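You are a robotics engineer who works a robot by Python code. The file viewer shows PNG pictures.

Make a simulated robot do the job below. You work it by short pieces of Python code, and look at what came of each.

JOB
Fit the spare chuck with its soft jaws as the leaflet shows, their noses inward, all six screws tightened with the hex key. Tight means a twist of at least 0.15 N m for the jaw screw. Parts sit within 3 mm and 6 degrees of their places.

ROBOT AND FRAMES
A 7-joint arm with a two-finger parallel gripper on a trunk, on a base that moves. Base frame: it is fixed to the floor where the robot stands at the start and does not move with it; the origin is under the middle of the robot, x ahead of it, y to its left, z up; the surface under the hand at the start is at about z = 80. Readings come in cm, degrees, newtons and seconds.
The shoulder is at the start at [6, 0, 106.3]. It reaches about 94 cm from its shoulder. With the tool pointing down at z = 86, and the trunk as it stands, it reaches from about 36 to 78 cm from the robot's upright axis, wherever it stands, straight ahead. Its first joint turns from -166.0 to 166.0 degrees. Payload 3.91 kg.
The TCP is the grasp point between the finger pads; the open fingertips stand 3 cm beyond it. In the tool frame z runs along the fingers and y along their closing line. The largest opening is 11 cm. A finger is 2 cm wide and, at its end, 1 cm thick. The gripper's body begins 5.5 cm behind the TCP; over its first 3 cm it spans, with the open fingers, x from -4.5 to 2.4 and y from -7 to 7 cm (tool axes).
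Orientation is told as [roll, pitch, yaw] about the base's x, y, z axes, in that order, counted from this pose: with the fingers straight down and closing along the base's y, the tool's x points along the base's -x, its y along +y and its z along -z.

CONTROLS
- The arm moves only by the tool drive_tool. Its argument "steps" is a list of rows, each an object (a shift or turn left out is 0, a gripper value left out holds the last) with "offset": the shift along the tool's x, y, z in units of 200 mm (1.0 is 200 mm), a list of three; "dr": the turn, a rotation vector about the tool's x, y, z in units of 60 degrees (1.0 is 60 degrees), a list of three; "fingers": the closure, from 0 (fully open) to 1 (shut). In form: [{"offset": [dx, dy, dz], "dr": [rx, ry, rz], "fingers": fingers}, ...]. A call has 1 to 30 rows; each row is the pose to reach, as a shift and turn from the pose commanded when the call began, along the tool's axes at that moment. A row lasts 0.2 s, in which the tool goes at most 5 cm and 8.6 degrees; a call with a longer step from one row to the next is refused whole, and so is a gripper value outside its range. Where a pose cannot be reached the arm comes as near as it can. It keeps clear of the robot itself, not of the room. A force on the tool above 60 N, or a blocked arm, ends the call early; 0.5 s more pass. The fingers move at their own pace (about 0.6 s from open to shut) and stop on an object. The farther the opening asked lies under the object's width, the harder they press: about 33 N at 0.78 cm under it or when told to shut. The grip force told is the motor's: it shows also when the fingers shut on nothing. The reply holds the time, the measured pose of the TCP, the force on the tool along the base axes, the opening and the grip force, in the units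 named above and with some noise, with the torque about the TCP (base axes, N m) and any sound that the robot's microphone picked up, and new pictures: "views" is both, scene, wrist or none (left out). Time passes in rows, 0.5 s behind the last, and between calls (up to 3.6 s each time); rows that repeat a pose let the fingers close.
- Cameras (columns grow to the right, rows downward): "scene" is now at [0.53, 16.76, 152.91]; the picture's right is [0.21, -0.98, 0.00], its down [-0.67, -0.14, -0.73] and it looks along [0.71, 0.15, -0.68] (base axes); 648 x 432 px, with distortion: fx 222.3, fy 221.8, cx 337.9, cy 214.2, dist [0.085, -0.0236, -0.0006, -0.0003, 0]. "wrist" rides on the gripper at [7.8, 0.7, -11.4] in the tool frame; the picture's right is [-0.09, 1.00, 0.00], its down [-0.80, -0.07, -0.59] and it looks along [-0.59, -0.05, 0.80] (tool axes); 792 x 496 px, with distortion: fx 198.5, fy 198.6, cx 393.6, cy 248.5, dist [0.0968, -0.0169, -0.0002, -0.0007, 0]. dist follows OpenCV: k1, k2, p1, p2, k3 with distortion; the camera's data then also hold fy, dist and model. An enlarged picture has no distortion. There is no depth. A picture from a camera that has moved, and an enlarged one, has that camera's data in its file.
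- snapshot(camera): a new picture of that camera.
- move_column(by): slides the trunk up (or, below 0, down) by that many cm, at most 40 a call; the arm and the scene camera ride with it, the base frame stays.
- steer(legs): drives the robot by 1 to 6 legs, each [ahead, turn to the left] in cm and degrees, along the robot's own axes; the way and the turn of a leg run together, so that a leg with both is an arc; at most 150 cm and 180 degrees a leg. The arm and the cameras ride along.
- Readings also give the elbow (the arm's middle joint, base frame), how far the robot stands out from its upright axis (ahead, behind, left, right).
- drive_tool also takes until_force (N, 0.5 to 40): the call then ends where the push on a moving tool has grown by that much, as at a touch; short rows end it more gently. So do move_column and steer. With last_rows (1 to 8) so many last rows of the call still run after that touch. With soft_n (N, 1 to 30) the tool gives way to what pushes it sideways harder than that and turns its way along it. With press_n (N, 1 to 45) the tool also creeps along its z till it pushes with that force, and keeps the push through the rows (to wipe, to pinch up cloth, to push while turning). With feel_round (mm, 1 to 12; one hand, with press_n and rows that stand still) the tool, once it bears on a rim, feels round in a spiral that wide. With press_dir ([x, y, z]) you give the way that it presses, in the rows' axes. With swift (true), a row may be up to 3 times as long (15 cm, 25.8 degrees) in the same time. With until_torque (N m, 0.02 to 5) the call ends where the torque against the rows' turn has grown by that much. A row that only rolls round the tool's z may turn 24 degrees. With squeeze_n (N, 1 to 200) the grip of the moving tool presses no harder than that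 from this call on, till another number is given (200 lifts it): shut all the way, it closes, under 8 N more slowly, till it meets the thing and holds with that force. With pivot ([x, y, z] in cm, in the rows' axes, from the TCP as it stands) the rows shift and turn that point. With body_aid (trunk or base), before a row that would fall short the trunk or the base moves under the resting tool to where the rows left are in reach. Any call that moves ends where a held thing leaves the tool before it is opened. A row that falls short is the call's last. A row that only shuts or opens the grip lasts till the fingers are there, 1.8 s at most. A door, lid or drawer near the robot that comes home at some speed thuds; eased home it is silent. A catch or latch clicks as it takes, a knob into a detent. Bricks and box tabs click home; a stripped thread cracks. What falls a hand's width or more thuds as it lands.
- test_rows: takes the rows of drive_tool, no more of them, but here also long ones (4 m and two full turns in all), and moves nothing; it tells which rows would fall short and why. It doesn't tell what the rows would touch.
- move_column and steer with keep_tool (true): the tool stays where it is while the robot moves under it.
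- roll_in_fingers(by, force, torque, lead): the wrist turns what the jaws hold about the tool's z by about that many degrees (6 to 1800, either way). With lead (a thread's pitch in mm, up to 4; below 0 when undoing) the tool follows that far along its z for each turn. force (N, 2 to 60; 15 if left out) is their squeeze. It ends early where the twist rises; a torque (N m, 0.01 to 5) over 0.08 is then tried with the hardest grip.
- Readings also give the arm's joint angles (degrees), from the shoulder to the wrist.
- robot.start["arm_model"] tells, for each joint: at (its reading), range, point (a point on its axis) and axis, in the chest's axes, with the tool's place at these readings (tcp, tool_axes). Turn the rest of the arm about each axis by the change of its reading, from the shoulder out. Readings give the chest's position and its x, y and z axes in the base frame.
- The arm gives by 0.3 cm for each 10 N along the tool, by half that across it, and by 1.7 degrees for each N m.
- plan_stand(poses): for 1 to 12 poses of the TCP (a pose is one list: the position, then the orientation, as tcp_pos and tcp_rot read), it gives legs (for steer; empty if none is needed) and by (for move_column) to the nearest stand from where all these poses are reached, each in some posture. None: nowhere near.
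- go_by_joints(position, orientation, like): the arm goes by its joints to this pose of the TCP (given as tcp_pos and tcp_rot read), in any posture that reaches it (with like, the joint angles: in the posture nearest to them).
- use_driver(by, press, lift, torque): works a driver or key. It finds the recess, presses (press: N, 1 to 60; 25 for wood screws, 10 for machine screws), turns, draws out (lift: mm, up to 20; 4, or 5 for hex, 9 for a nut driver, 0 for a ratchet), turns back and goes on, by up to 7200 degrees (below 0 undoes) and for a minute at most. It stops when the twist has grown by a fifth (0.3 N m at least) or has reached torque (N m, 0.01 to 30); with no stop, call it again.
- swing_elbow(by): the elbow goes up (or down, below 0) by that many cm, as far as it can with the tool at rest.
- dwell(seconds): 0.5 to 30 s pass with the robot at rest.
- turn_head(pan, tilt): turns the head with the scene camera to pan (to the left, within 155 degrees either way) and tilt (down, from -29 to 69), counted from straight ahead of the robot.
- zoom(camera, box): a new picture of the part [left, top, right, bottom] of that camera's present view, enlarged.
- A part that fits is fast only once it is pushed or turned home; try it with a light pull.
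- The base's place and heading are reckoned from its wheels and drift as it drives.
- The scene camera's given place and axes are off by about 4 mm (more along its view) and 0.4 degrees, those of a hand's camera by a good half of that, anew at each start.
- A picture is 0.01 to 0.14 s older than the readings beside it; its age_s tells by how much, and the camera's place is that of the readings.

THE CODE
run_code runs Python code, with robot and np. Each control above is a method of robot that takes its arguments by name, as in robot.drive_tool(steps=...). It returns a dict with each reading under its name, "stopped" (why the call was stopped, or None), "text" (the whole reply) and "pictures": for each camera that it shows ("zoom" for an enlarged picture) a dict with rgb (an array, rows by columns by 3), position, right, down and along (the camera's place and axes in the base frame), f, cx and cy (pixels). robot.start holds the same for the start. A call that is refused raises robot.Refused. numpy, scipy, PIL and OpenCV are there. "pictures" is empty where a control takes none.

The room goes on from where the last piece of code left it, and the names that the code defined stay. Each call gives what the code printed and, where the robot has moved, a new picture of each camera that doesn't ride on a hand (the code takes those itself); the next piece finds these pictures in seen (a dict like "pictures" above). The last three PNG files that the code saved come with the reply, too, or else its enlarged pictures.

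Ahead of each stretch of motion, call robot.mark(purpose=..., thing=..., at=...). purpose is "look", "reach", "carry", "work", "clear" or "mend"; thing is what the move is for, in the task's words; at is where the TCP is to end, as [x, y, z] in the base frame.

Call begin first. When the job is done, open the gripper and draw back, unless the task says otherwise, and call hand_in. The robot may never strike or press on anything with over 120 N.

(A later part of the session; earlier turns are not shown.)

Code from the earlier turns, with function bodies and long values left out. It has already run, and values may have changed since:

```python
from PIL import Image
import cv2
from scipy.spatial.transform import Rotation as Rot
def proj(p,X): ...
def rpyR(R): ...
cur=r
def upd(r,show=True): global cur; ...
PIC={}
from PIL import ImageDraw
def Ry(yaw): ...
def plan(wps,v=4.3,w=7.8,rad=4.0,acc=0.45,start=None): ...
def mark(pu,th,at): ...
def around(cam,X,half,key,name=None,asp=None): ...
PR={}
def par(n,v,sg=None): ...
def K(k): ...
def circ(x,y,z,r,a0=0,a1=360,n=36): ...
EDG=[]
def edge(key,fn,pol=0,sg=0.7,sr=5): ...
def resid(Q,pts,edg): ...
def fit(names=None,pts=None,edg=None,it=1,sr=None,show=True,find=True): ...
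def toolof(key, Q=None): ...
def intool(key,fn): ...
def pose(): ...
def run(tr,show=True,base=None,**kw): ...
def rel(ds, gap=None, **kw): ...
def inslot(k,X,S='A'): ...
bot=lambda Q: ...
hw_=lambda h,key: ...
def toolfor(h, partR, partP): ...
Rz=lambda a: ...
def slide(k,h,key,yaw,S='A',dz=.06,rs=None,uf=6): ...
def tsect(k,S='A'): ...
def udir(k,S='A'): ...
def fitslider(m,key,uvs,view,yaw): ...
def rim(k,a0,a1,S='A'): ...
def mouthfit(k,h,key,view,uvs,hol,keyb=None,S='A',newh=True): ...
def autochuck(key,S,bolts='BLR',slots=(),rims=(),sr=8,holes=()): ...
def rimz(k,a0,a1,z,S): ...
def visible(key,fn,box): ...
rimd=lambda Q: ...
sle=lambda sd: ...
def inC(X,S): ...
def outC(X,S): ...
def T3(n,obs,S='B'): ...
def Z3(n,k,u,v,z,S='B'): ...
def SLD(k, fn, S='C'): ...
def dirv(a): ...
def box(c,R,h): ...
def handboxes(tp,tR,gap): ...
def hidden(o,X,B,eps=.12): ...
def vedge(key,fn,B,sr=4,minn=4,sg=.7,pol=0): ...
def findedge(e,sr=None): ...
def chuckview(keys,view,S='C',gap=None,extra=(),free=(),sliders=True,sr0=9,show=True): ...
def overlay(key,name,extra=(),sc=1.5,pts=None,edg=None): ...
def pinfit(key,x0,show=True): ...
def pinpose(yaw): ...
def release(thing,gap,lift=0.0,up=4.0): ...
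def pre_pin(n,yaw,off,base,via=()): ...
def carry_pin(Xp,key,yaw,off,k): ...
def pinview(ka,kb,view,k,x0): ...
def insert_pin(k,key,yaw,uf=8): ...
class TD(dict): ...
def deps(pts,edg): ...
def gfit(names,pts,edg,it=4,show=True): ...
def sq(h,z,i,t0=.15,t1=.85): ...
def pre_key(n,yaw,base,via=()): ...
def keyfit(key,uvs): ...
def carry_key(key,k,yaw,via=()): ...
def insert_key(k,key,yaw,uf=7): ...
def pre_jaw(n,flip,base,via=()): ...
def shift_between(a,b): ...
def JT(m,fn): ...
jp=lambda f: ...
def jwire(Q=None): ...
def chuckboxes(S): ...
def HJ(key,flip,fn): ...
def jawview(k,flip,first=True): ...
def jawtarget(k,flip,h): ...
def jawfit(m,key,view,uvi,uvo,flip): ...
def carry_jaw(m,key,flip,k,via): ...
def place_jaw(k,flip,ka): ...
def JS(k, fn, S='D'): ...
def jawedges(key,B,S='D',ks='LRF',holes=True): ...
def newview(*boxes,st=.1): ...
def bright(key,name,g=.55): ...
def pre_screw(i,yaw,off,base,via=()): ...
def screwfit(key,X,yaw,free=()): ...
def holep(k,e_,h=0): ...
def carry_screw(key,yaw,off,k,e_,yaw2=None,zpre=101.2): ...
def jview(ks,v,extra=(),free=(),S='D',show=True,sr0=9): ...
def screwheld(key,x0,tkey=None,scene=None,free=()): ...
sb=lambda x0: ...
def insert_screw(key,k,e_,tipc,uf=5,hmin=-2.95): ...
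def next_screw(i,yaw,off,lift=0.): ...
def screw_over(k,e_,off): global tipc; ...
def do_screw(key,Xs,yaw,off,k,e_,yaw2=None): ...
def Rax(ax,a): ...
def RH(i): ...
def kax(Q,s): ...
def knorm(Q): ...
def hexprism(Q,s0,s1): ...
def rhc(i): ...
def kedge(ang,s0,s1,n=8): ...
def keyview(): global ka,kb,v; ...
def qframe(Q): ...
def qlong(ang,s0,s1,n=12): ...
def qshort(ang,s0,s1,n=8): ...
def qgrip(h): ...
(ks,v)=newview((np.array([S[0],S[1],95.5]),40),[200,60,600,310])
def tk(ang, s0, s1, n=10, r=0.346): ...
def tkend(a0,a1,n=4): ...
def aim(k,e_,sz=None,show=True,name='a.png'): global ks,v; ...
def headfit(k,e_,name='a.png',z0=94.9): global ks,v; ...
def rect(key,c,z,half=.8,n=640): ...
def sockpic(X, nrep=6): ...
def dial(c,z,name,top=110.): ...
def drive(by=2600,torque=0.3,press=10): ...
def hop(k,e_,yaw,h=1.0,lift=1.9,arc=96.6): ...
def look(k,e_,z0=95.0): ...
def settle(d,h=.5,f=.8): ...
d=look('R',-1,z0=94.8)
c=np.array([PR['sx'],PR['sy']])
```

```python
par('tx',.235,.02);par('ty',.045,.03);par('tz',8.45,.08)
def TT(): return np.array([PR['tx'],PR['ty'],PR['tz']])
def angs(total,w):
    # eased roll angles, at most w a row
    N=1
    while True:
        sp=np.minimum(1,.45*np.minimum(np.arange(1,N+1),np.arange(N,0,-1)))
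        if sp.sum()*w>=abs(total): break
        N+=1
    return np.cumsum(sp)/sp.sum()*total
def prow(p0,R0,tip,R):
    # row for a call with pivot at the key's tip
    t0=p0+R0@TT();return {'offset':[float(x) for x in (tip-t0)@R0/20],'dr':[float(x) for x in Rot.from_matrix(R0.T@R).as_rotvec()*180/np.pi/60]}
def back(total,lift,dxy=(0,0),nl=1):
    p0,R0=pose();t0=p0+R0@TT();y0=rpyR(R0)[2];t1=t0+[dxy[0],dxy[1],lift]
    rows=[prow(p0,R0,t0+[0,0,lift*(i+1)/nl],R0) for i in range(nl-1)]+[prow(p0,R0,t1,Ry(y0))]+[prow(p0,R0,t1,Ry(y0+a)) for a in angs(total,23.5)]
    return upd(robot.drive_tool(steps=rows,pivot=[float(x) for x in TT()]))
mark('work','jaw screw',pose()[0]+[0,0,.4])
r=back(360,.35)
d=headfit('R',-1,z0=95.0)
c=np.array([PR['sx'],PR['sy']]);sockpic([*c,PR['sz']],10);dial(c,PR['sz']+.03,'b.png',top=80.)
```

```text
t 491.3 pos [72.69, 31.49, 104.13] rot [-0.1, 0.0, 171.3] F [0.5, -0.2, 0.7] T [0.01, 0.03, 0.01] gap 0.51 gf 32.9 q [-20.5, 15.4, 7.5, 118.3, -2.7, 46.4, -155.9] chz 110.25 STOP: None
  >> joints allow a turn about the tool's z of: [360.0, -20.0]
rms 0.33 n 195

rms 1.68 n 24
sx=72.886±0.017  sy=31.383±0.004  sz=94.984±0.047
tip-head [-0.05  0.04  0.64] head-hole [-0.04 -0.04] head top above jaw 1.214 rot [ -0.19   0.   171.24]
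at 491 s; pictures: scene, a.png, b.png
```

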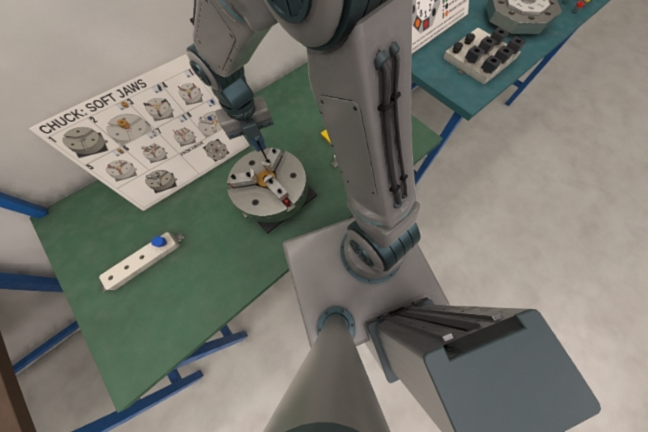

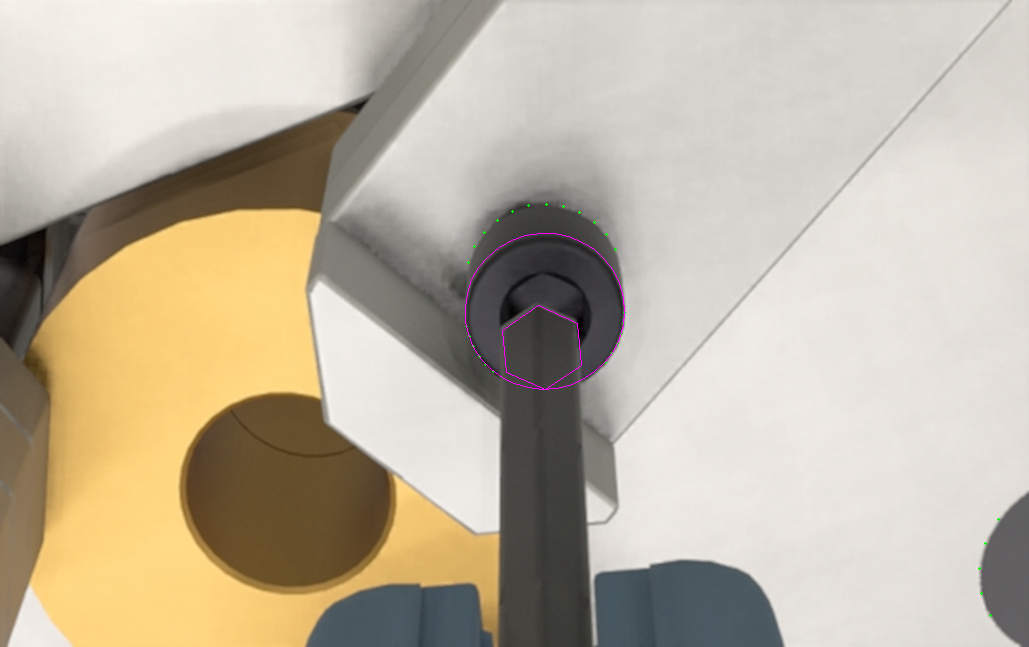

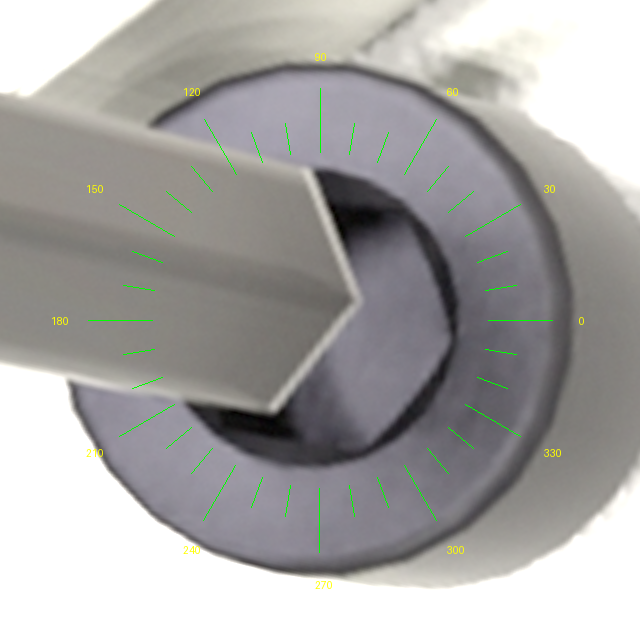

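```python
def enter(dxy,h,depth=.55,dyaw=0,F=4):
    p0,R0=pose();t0=p0+R0@TT();y0=rpyR(R0)[2];R1=Rz(dyaw)@R0 if abs(dyaw)>0 else R0
    zs=[-(h-.15)*.6,-(h-.15)]+list(-np.arange(h,h+depth+.01,.16))
    rows=[prow(p0,R0,t0+[dxy[0],dxy[1],z],R1) for z in zs]
    r=upd(robot.drive_tool(steps=rows,pivot=[float(x) for x in TT()],until_force=F))
    p,R=pose();t=p+R@TT();print('tip moved',t-t0,'depth below head top',round(t0[2]-t[2]-h,2));return t0[2]-t[2]-h
print(Rz(10))
dep=enter((.02,-.03),.62)
```

```text
[[ 0.98 -0.17  0.  ]
 [ 0.17  0.98  0.  ]
 [ 0.    0.    1.  ]]
t 493.3 pos [72.58, 31.52, 103.07] rot [-0.1, 0.0, 171.1] F [0.9, -0.6, 0.6] T [0.0, 0.01, -0.01] gap 0.51 gf 33.1 q [-20.5, 16.4, 7.5, 118.9, -3.0, 44.9, -155.5] chz 110.25 STOP: stopped in row 6: the force on the tool changed by as much as was asked; the commanded pose now lies on the row's line, as far along as the tool got
  >> joints allow a turn about the tool's z of: [360.0, -20.0] | stopped in row 6: the force on the tool changed by as much as was asked; the commanded pose now lies on the row's line, as far along as the tool got
tip moved [-0.02 -0.14 -1.07] depth below head top 0.45
at 493 s; pictures: scene
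```

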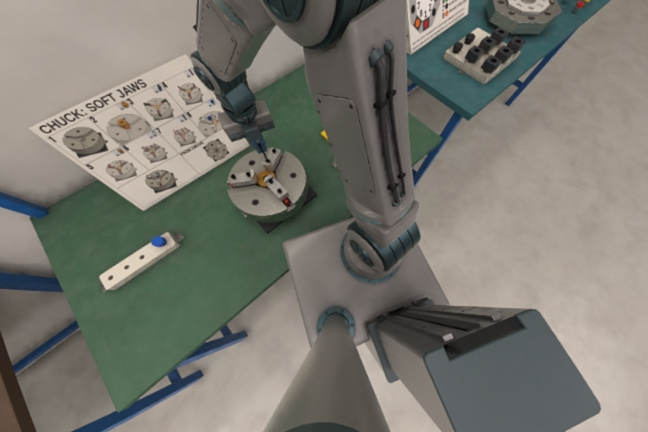

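```python
def stroke(total,w,tq=.15,lead=.125):
    p0,R0=pose();t0=p0+R0@TT();y0=cur['tcp_rot'][2];j0=cur['joint angles'][6]
    rows=[{'offset':[0,0,float(a/360*lead/20)],'dr':[0,0,float(a/60)]} for a in angs(total,w)]
    assert len(rows)<=30
    r=upd(robot.drive_tool(steps=rows,pivot=[float(x) for x in TT()],until_torque=tq))
    p,R=pose();t=p+R@TT();an=(y0-r['tcp_rot'][2]+20)%360-20;print('turned',round(an,1),'tip moved',t-t0);return an
mark('work','jaw screw',pose()[0]+[0,0,-.1])
an=stroke(300,18)
d=headfit('R',-1,z0=94.9)
```

```text
t 497.3 pos [72.66, 31.18, 102.92] rot [0.0, -0.2, -128.7] F [0.1, 0.9, -0.6] T [0.01, -0.02, -0.01] gap 0.51 gf 33.7 q [-70.9, 24.7, -53.2, 118.7, 26.1, 49.0, 116.9] chz 110.28 STOP: None
  >> joints allow a turn about the tool's z of: [90.0, -320.0]
turned 299.8 tip moved [ 0.04  0.02 -0.08]
rms 0.38 n 159

rms 1.28 n 24
sx=72.924±0.011  sy=31.384±0.012  sz=94.935±0.042
tip-head [-0.01 -0.05 -0.37] head-hole [ 0.   -0.04] head top above jaw 1.165 rot [  -0.17   -0.26 -128.7 ]
at 497 s; pictures: scene, a.png
```

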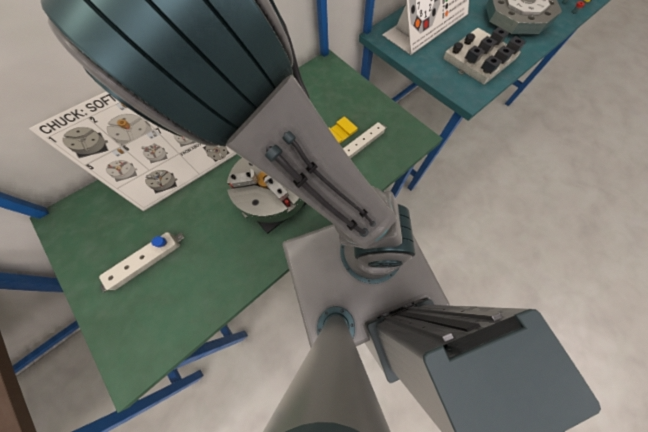

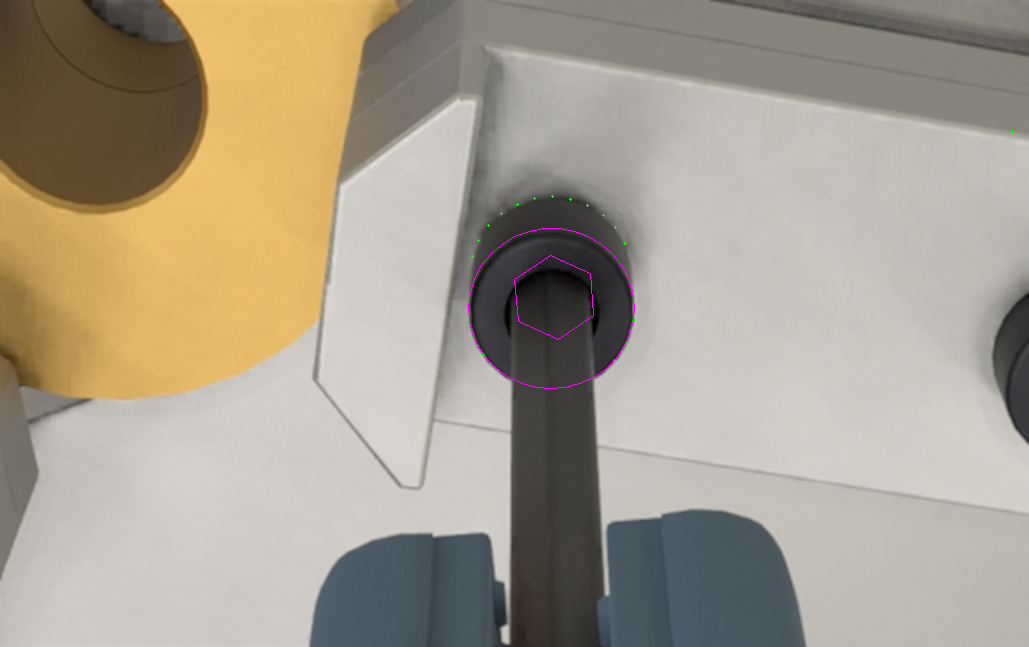

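```python
def cycle(k,e_,total=300,w=18,tq=.15,zg=94.9,bk=303,go_on=True):
    back(bk,.72,nl=2)
    d=headfit(k,e_,z0=zg,name='b.png')
    dxy=-d[:2]*.7 if np.linalg.norm(d[:2])>.03 else (0,0)
    dep=enter(dxy,max(.2,min(d[2],.45)),depth=.6)
    if dep<.25: print('NOT IN');return None
    if go_on: return stroke(total,w,tq)
an=cycle('R',-1,zg=94.88)
d=headfit('R',-1,z0=94.8)
```

```text
t 501.1 pos [72.78, 31.35, 103.66] rot [-0.4, -0.4, 174.7] F [-0.2, -0.5, 0.2] T [-0.03, 0.0, 0.01] gap 0.51 gf 32.8 q [-20.3, 16.1, 7.5, 118.3, -2.4, 45.9, -159.7] chz 110.29 STOP: None
  >> joints allow a turn about the tool's z of: [360.0, -70.0]
rms 0.34 n 193

rms 0.83 n 22
sx=72.907±0.016  sy=31.321±0.003  sz=94.831±0.043
tip-head [-0.01  0.09  0.32] head-hole [-0.02 -0.1 ] head top above jaw 1.061 rot [ -0.41  -0.32 174.17]
t 502.6 pos [72.76, 31.31, 102.9] rot [-0.2, -0.3, 174.4] F [0.6, 0.0, 2.1] T [-0.01, 0.0, 0.05] gap 0.51 gf 33.1 q [-20.3, 16.7, 7.5, 118.7, -2.6, 44.9, -159.4] chz 110.3 STOP: None
  >> joints allow a turn about the tool's z of: [360.0, -70.0]
tip moved [-0.07 -0.2  -0.71] depth below head top 0.39
t 506.7 pos [72.73, 31.18, 102.84] rot [0.0, 0.3, -125.8] F [0.2, 2.1, 4.2] T [0.1, -0.04, 0.02] gap 0.51 gf 32.8 q [-71.8, 25.3, -54.7, 119.0, 27.8, 49.0, 112.3] chz 110.24 STOP: None
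  >> joints allow a turn about the tool's z of: [90.0, -360.0]
turned 300.2 tip moved [ 0.13  0.18 -0.08]
rms 0.5 n 170

rms 0.56 n 24
sx=72.915±0.010  sy=31.351±0.012  sz=94.770±0.040
tip-head [-0.   -0.04 -0.35] head-hole [-0.01 -0.07] head top above jaw 0.999 rot [  -0.08    0.04 -125.86]
at 507 s; pictures: scene, b.png, a.png
```

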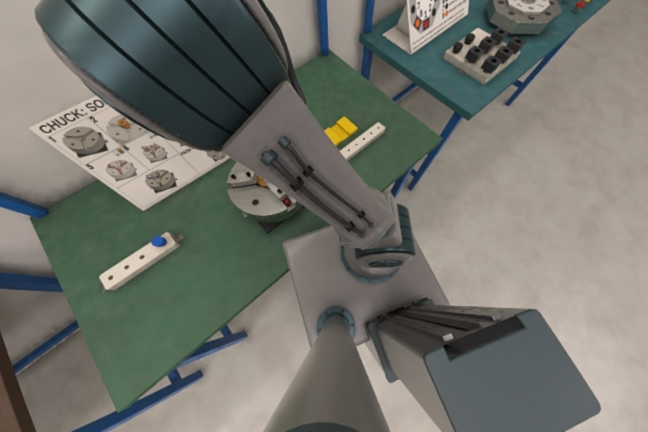

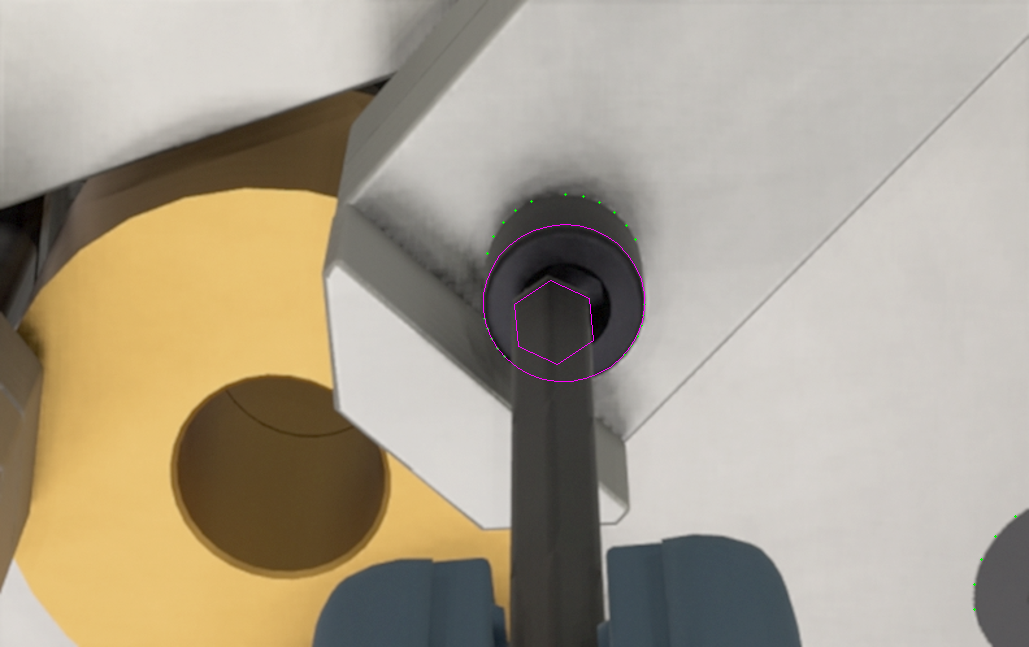

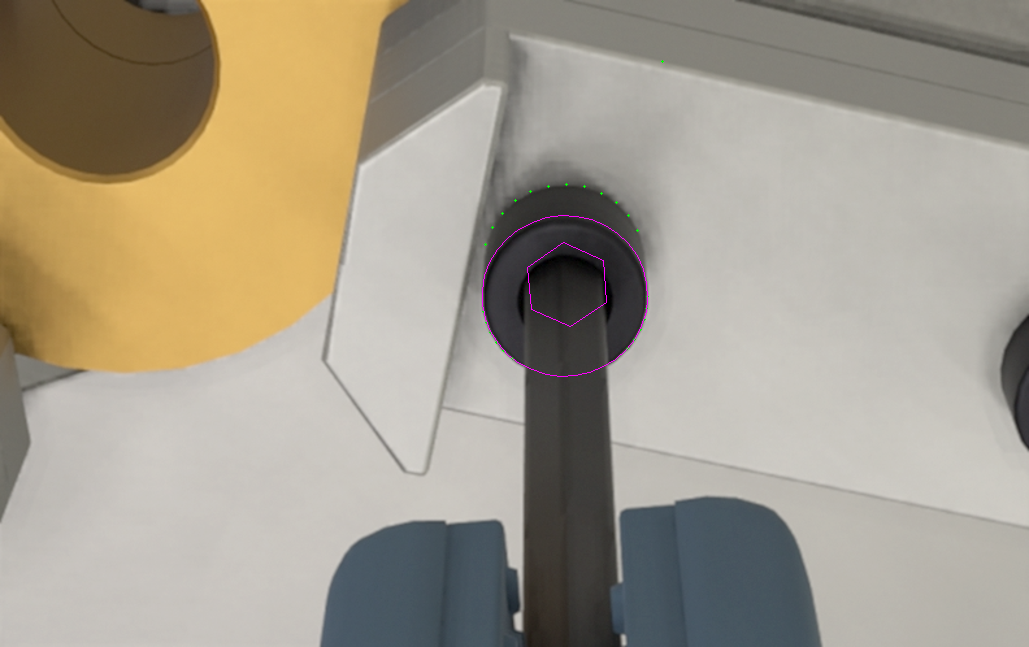

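```python
an=cycle('R',-1,zg=94.75,bk=300)
d=headfit('R',-1,z0=94.65)
```

```text
t 510.5 pos [72.71, 31.41, 103.43] rot [0.1, -0.3, 174.3] F [-0.6, 0.0, -0.1] T [0.0, 0.0, -0.01] gap 0.51 gf 32.8 q [-22.6, 16.1, 5.1, 118.3, -2.0, 45.9, -159.7] chz 110.24 STOP: None
  >> joints allow a turn about the tool's z of: [360.0, -70.0]
rms 0.32 n 196

rms 0.45 n 23
sx=72.911±0.016  sy=31.318±0.003  sz=94.724±0.042
tip-head [-0.02 -0.02  0.3 ] head-hole [-0.01 -0.11] head top above jaw 0.953 rot [ -0.03  -0.36 174.27]
t 512.5 pos [72.69, 31.37, 102.9] rot [0.2, -0.3, 174.2] F [-0.2, 0.2, 0.4] T [-0.06, 0.0, 0.01] gap 0.51 gf 33.0 q [-22.6, 16.7, 5.1, 118.6, -2.1, 45.0, -159.4] chz 110.24 STOP: stopped in row 6: the force on the tool changed by as much as was asked; the commanded pose now lies on the row's line, as far along as the tool got
  >> joints allow a turn about the tool's z of: [360.0, -70.0] | stopped in row 6: the force on the tool changed by as much as was asked; the commanded pose now lies on the row's line, as far along as the tool got
tip moved [-0.03 -0.13 -0.52] depth below head top 0.21
NOT IN
rms 0.33 n 190

rms 0.68 n 24
sx=72.911±0.015  sy=31.319±0.003  sz=94.734±0.040
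tip-head [-0.03 -0.01 -0.32] head-hole [-0.01 -0.11] head top above jaw 0.963 rot [  0.07  -0.36 174.03]
at 512 s; pictures: scene, b.png, a.png
```

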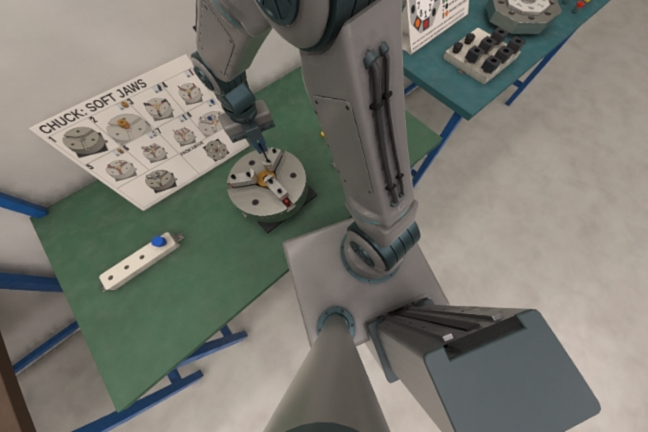

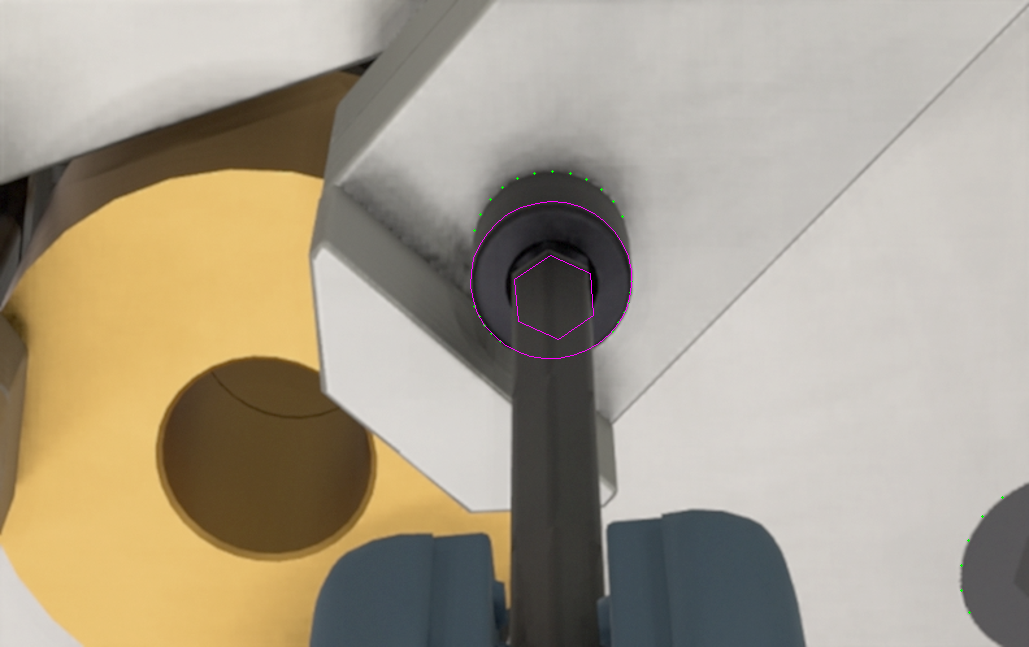

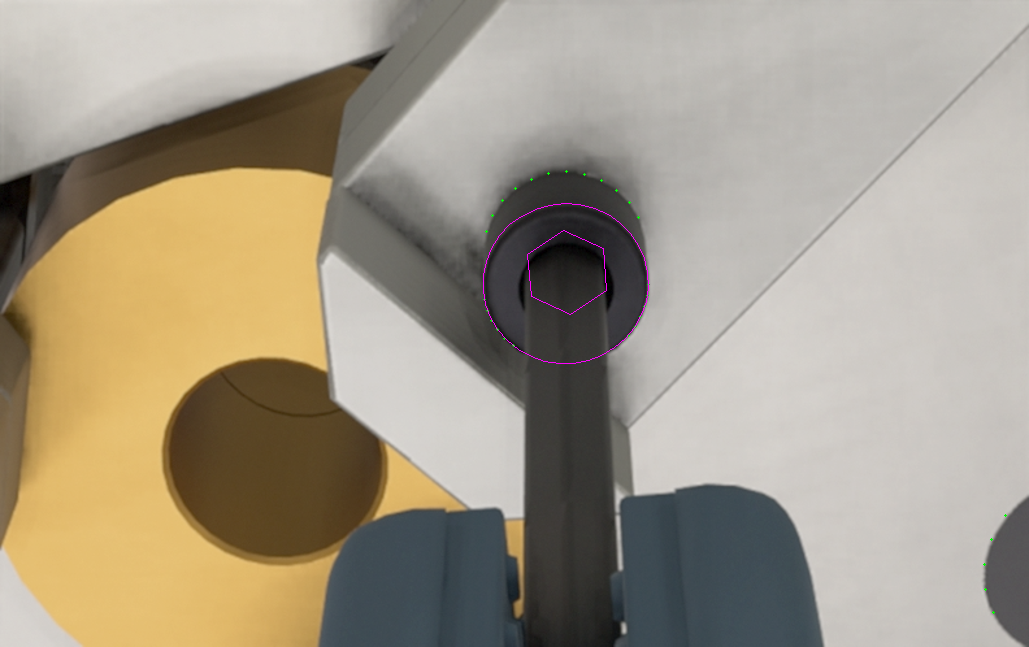

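```python
an=stroke(300,16,.12)
d=headfit('R',-1,z0=94.65)
```

```text
t 517.2 pos [72.85, 31.24, 102.77] rot [0.0, -0.2, -125.7] F [0.3, 0.7, 1.3] T [0.02, 0.03, 0.01] gap 0.51 gf 33.0 q [-73.8, 27.1, -57.6, 118.7, 29.8, 50.2, 110.4] chz 110.29 STOP: None
  >> joints allow a turn about the tool's z of: [90.0, -360.0]
turned 299.9 tip moved [ 0.    0.03 -0.09]
rms 0.63 n 176

rms 2.76 n 10
sx=72.960±0.016  sy=31.413±0.017  sz=94.560±0.066
tip-head [ 0.01 -0.13 -0.21] head-hole [ 0.04 -0.01] head top above jaw 0.79 rot [   0.05   -0.23 -125.8 ]
at 517 s; pictures: scene, a.png
```

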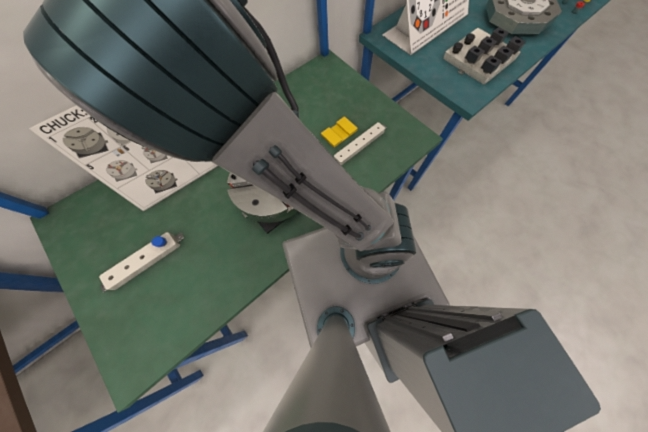

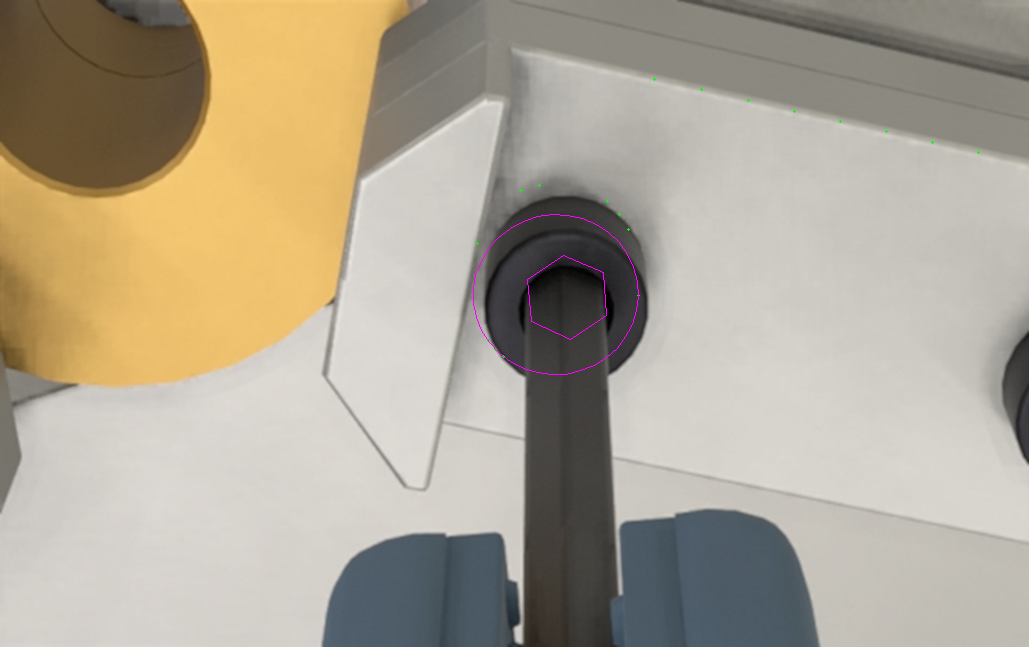

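```python
from scipy.ndimage import map_coordinates
SXY={}
def headfit(k,e_,name='a.png',z0=94.9,sxy=.04):
    global ks,v
    S=holep(k,e_);c=SXY.get((k,e_),S[:2]);tp,tR=pose()
    (ks,v)=newview((np.array([S[0],S[1],95.3]),40),[200,60,600,310])
    keybox=box(tp+tR@np.array([0,0,4.2]),tR,np.array([.55,.45,4.4]))
    jview(ks,v,extra=[keybox],show=False);k0=ks[0];tp,tR=toolof(k0);yaw=rpyR(tR)[2]
    g=cv2.GaussianBlur(PIC[k0]['rgb'].astype(np.float32).mean(2),(0,0),1.0);cam=K(k0)
    def sil(x,y,r): return np.vstack([circ(x,y,z0,r,yaw+50,yaw+88,6),circ(x,y,z0,r,yaw-88,yaw-50,6),circ(x,y,z0-PR['wh'],r,yaw+110,yaw+250,14)])
    best=None
    for dx in np.arange(-.24,.25,.02):
        for dy in np.arange(-.24,.25,.02):
            a=proj(cam,sil(c[0]+dx,c[1]+dy,PR['wr']+.03));b=proj(cam,sil(c[0]+dx,c[1]+dy,PR['wr']-.03))
            s=(map_coordinates(g,a.T[::-1],order=1)-map_coordinates(g,b.T[::-1],order=1)).mean()
            if best is None or s>best[0]: best=(s,dx,dy)
    par('sx',c[0],sxy);par('sy',c[1],sxy);par('sz',z0,.3);PR['sx']+=best[1];PR['sy']+=best[2];es=len(EDG)
    edge(k0,lambda Q:circ(Q['sx'],Q['sy'],Q['sz'],Q['wr'],yaw+48,yaw+85,7),sr=3);edge(k0,lambda Q:circ(Q['sx'],Q['sy'],Q['sz'],Q['wr'],yaw-85,yaw-48,7),sr=3)
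    edge(k0,lambda Q:circ(Q['sx'],Q['sy'],Q['sz']-Q['wh'],Q['wr'],yaw+180-70,yaw+180+70,12),sr=3)
    fit(['sx','sy','sz'],pts=[],edg=EDG[es:],it=2,sr=4,show=False)
    rr=np.concatenate(resid(PR,[],EDG[es:]))
    tipW=intool(k0,tk(0,0,0,1,0))(PR)[0];hexr=np.vstack([intool(k0,tk(a,0,0,1))(PR) for a in range(0,361,60)])
    d=tipW-[PR['sx'],PR['sy'],PR['sz']]
    print('fit rms %.2f n %d'%(np.sqrt((rr**2).mean()),len(rr)),'tip-head',d,'head-hole',np.array([PR['sx'],PR['sy']])-S[:2],'head top above jaw',round(PR['sz']-S[2],3),'rot',rpyR(tR))
    overlay(k0,name,[circ(PR['sx'],PR['sy'],PR['sz'],PR['wr']),hexr],sc=1.0);return d
SXY[('R',-1)]=np.array([72.91,31.33])
d=headfit('R',-1,z0=94.65)
```

```text
fit rms 0.35 n 26 tip-head [ 0.01 -0.   -0.2 ] head-hole [ 0.03 -0.14] head top above jaw 0.785 rot [   0.06   -0.23 -125.79]
at 517 s; pictures: a.png
```

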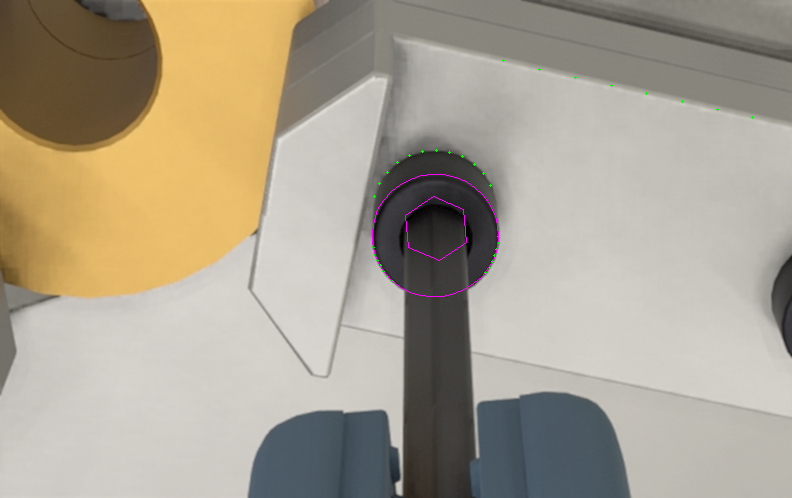

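```python
def reenter(k,e_,zg,bk=300):
    back(bk,.68,nl=2)
    d=headfit(k,e_,z0=zg,name='b.png')
    dxy=-d[:2]*.6 if np.linalg.norm(d[:2])>.04 else (0,0)
    enter(dxy,max(.2,min(d[2],.45)),depth=.55)
    d=headfit(k,e_,z0=zg,name='b.png')
    if d[2]>-.17: print('NOT IN');return False
    return True
if reenter('R',-1,94.62):
    an=stroke(195,7,.10)
    d=headfit('R',-1,z0=94.55)
```

```text
t 521.0 pos [72.71, 31.22, 103.3] rot [-0.3, -0.1, 174.3] F [-0.5, 0.1, -0.2] T [-0.03, 0.01, -0.01] gap 0.51 gf 32.8 q [-22.0, 16.1, 5.5, 118.5, -1.8, 45.6, -160.0] chz 110.21 STOP: None
  >> joints allow a turn about the tool's z of: [360.0, -70.0]
fit rms 0.30 n 26 tip-head [-0.    0.03  0.38] head-hole [-0.01 -0.13] head top above jaw 0.806 rot [ -0.29  -0.24 174.14]
t 522.8 pos [72.72, 31.34, 102.8] rot [-0.3, -0.2, 174.3] F [-0.2, -0.7, 0.5] T [-0.02, -0.01, 0.01] gap 0.51 gf 33.1 q [-22.0, 16.7, 5.5, 118.9, -2.0, 44.6, -159.8] chz 110.21 STOP: stopped in row 6: the force on the tool changed by as much as was asked; the commanded pose now lies on the row's line, as far along as the tool got
  >> joints allow a turn about the tool's z of: [360.0, -70.0] | stopped in row 6: the force on the tool changed by as much as was asked; the commanded pose now lies on the row's line, as far along as the tool got
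tip moved [-0.05 -0.13 -0.71] depth below head top 0.33
fit rms 0.33 n 26 tip-head [-0.01 -0.02 -0.28] head-hole [-0.   -0.14] head top above jaw 0.809 rot [ -0.27  -0.25 174.17]
t 527.0 pos [73.05, 31.34, 102.71] rot [0.5, 0.0, 61.4] F [-0.6, -0.3, 0.2] T [-0.07, 0.01, 0.01] gap 0.52 gf 33.0 q [-39.4, 17.7, -14.6, 118.1, 6.5, 45.2, -54.8] chz 110.21 STOP: stopped in row 19: the torque grew by the amount asked; the commanded pose is now the measured one
  >> joints allow a turn about the tool's z of: [280.0, -130.0] | stopped in row 19: the torque grew by the amount asked; the commanded pose is now the measured one
turned 112.9 tip moved [ 0.09  0.13 -0.13]
fit rms 0.36 n 26 tip-head [ 0.01 -0.   -0.26] head-hole [-0.01 -0.08] head top above jaw 0.799 rot [ 0.32  0.09 61.34]
at 527 s; pictures: scene, b.png, a.png
```

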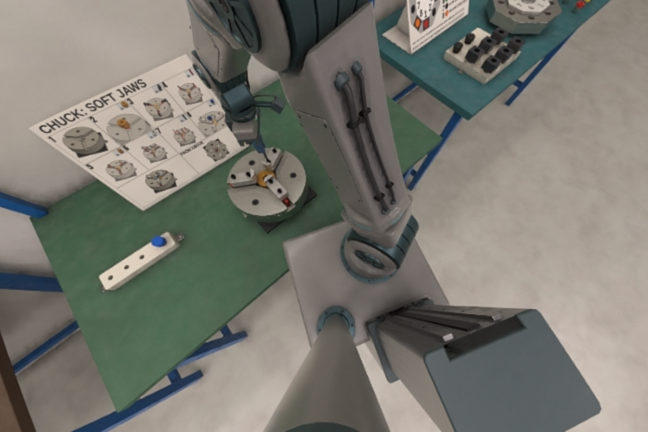

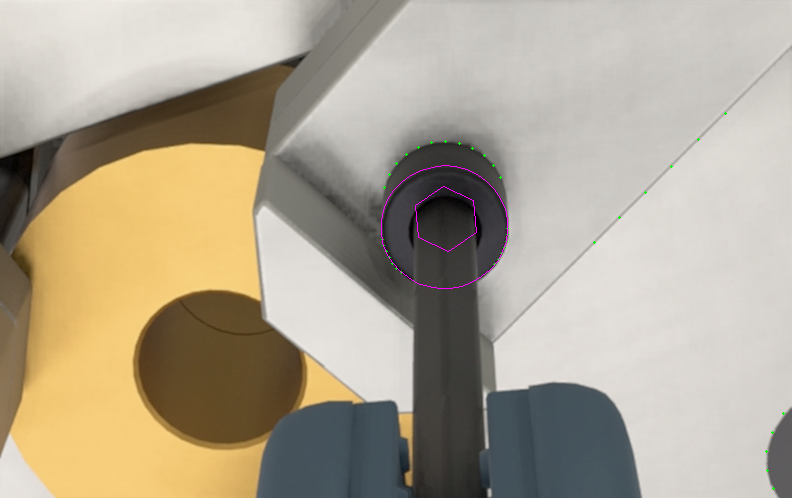

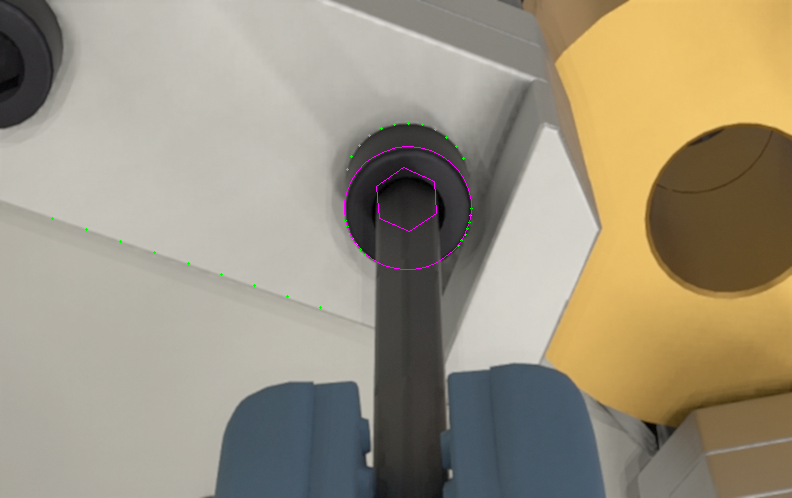

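```python
def tighten(tq=.24,step=2.0,n=30):
    y0=cur['tcp_rot'][2]
    rows=[{'dr':[0,0,float(step*(i+1)/60)]} for i in range(n)]
    r=upd(robot.drive_tool(steps=rows,pivot=[float(x) for x in TT()],until_torque=tq))
    an=(y0-r['tcp_rot'][2]+20)%360-20;print('turned',round(an,1));return r
r=tighten()
d=headfit('R',-1,z0=94.55)
```

```text
t 530.0 pos [73.09, 31.32, 102.73] rot [0.2, -0.1, 49.8] F [-0.4, -0.8, 1.3] T [-0.02, -0.01, 0.1] gap 0.52 gf 33.2 q [-41.0, 17.7, -16.5, 118.2, 7.4, 45.1, -44.1] chz 110.21 STOP: stopped in row 7: the torque grew by the amount asked; the commanded pose is now the measured one
  >> joints allow a turn about the tool's z of: [270.0, -140.0] | stopped in row 7: the torque grew by the amount asked; the commanded pose is now the measured one
turned 11.6
fit rms 0.29 n 26 tip-head [ 0.   -0.01 -0.26] head-hole [ 0.02 -0.08] head top above jaw 0.783 rot [ 0.21 -0.12 49.69]
at 530 s; pictures: scene, a.png
```

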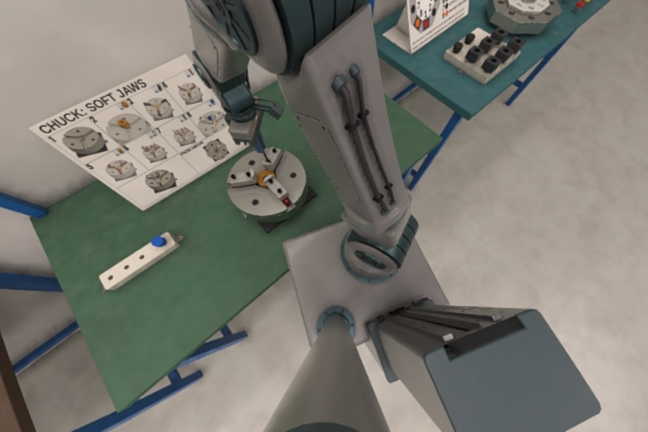

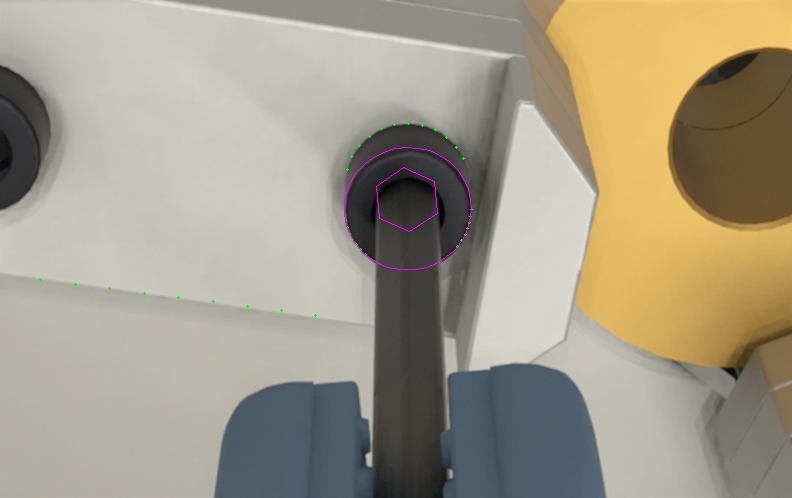

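```python
def avgpic(cam,X,half,view,n=10,key='sock'):
    acc=0
    for i in range(n):
        p=around(cam,X,half,key);acc=acc+p['rgb'].astype(np.float32)
    p['rgb']=acc/n;p['view']=view;return p
def dialim(c,z,top=80.,n=400,key='sock'):
    im=rect(key,c,z,n=n);im=np.clip(255*(im/top).clip(0,1)**.7,0,255).astype(np.uint8)
    I=Image.fromarray(im);dr=ImageDraw.Draw(I);s=n/1.6
    for a in range(0,360,10):
        u=np.array([np.cos(np.radians(a)),-np.sin(np.radians(a))])*s
        dr.line([tuple(n/2+u*.44),tuple(n/2+u*(.5 if a%30 else .58))],fill='lime')
        if a%30==0: dr.text(tuple(n/2-5+u*.68),str(a),fill='yellow')
    return I
M=Image.new('RGB',(1600,800))
for i,(k,e_) in enumerate([('L',-1),('L',1),('F',-1),('F',1)]):
    S=holep(k,e_)
    avgpic('wrist',[S[0],S[1],95.05],22,v);M.paste(dialim(S[:2],95.05),(400*i,0))
    avgpic('scene',[S[0],S[1],95.05],12,'v_k7s');M.paste(dialim(S[:2],95.05),(400*i,400))
M.save('a.png')
```

```text
at 530 s; pictures: a.png
```

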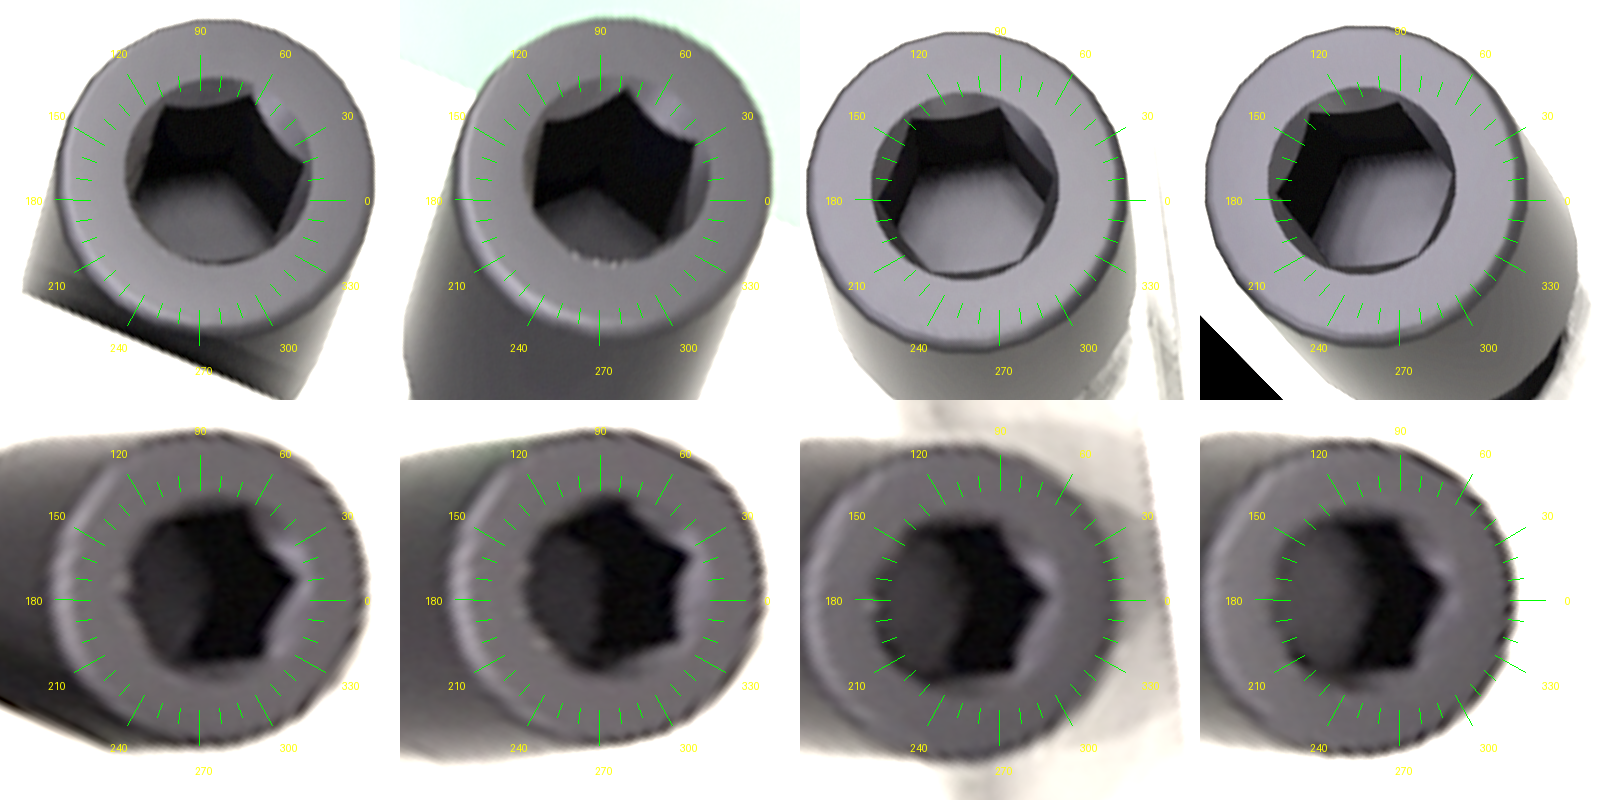

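```python
SA={('L',-1):6.5,('L',1):22.,('F',-1):7.5,('F',1):7.3}
for e_ in(-1,1):
    SXY[('L',e_)]=holep('L',e_)[:2]+[.06,.09];SXY[('F',e_)]=holep('F',e_)[:2]+[-.14,.03]
def hop(k,e_,yaw,h=.75,lift=1.9,arc=96.7):
    p0,R0=pose();c=SXY[(k,e_)];R1=Ry(yaw);t=TT()
    y0=rpyR(R0)[2]
    pe=np.array([c[0],c[1],95.0+h])-R1@t
    pa=p0+[0,0,lift];pb=pe+[0,0,.75]
    pm=(pa+pb)/2;pm[2]=arc+t[2]
    mark('reach','jaw screw',pe-[0,0,h+.3])
    dy=(yaw-y0)%360
    if dy>345: dy-=360
    tr=plan([(pa,R0),(pm,Ry(y0+dy/2)),(pb,R1),(pe,R1)],rad=1.2,v=3.0,w=8.2,start=(p0,R0))
    print('rows',len(tr),'min tip z',min((p+R@t)[2] for p,R,g in tr[2:]))
    return run(tr,base=(p0,R0))
hop('L',-1,186.5)
d=headfit('L',-1,z0=95.0)
c=np.array([PR['sx'],PR['sy']]);sockpic([*c,PR['sz']],10);dial(c,PR['sz']+.03,'b.png',top=80.)
```

```text
rows 20 min tip z 95.75
t 534.5 pos [71.68, 38.66, 104.26] rot [0.1, 0.0, -173.2] F [0.7, -0.1, 0.7] T [0.01, -0.01, -0.02] gap 0.52 gf 33.2 q [-28.6, 16.9, 9.6, 115.7, -3.9, 47.7, -160.7] chz 110.21 STOP: None
  >> joints allow a turn about the tool's z of: [360.0, -70.0]
fit rms 0.37 n 24 tip-head [-0.05  0.17  0.77] head-hole [0.06 0.05] head top above jaw 1.27 rot [   0.15   -0.12 -173.18]
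at 534 s; pictures: scene, a.png, b.png
```

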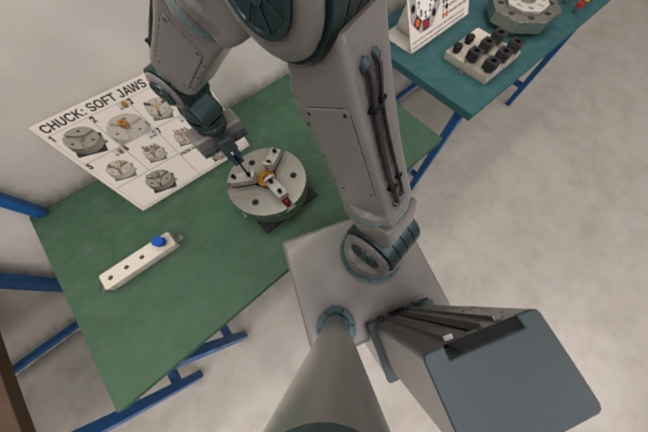

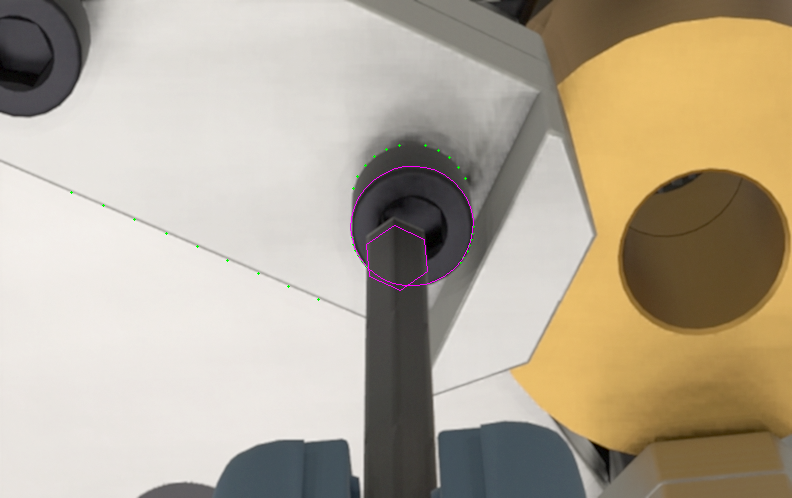

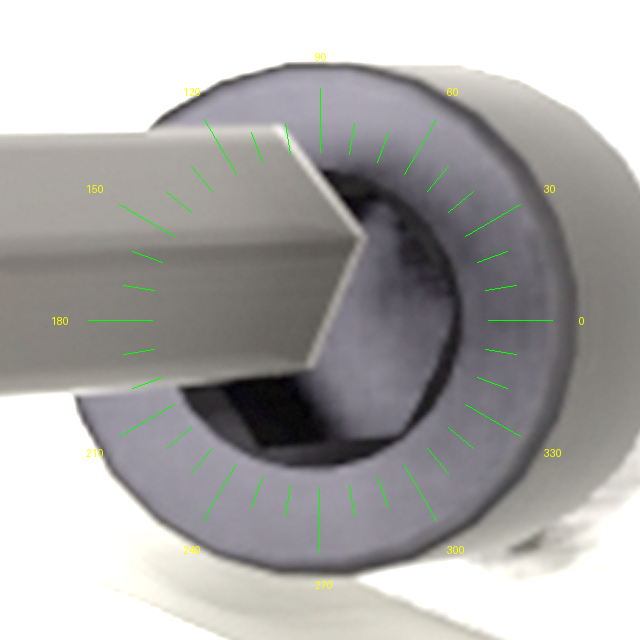

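```python
avgpic('scene',[*c,95.4],12,'v_k7s',key='sock2')
dialim(c,PR['sz']+.03,n=640,key='sock2').save('a.png')
im=rect('sock2',c+[.5,0],PR['sz']+.03,half=1.2,n=720);Image.fromarray(np.clip(255*(im/90.).clip(0,1)**.7,0,255).astype(np.uint8)).save('b.png')
print(K('sock2')['position']-[*c,95.05],K('sock')['position']-[*c,95.05])
```

```text
[-45.17  -1.77  59.02] [ 7.5   0.68 20.58]
at 534 s; pictures: a.png, b.png
```

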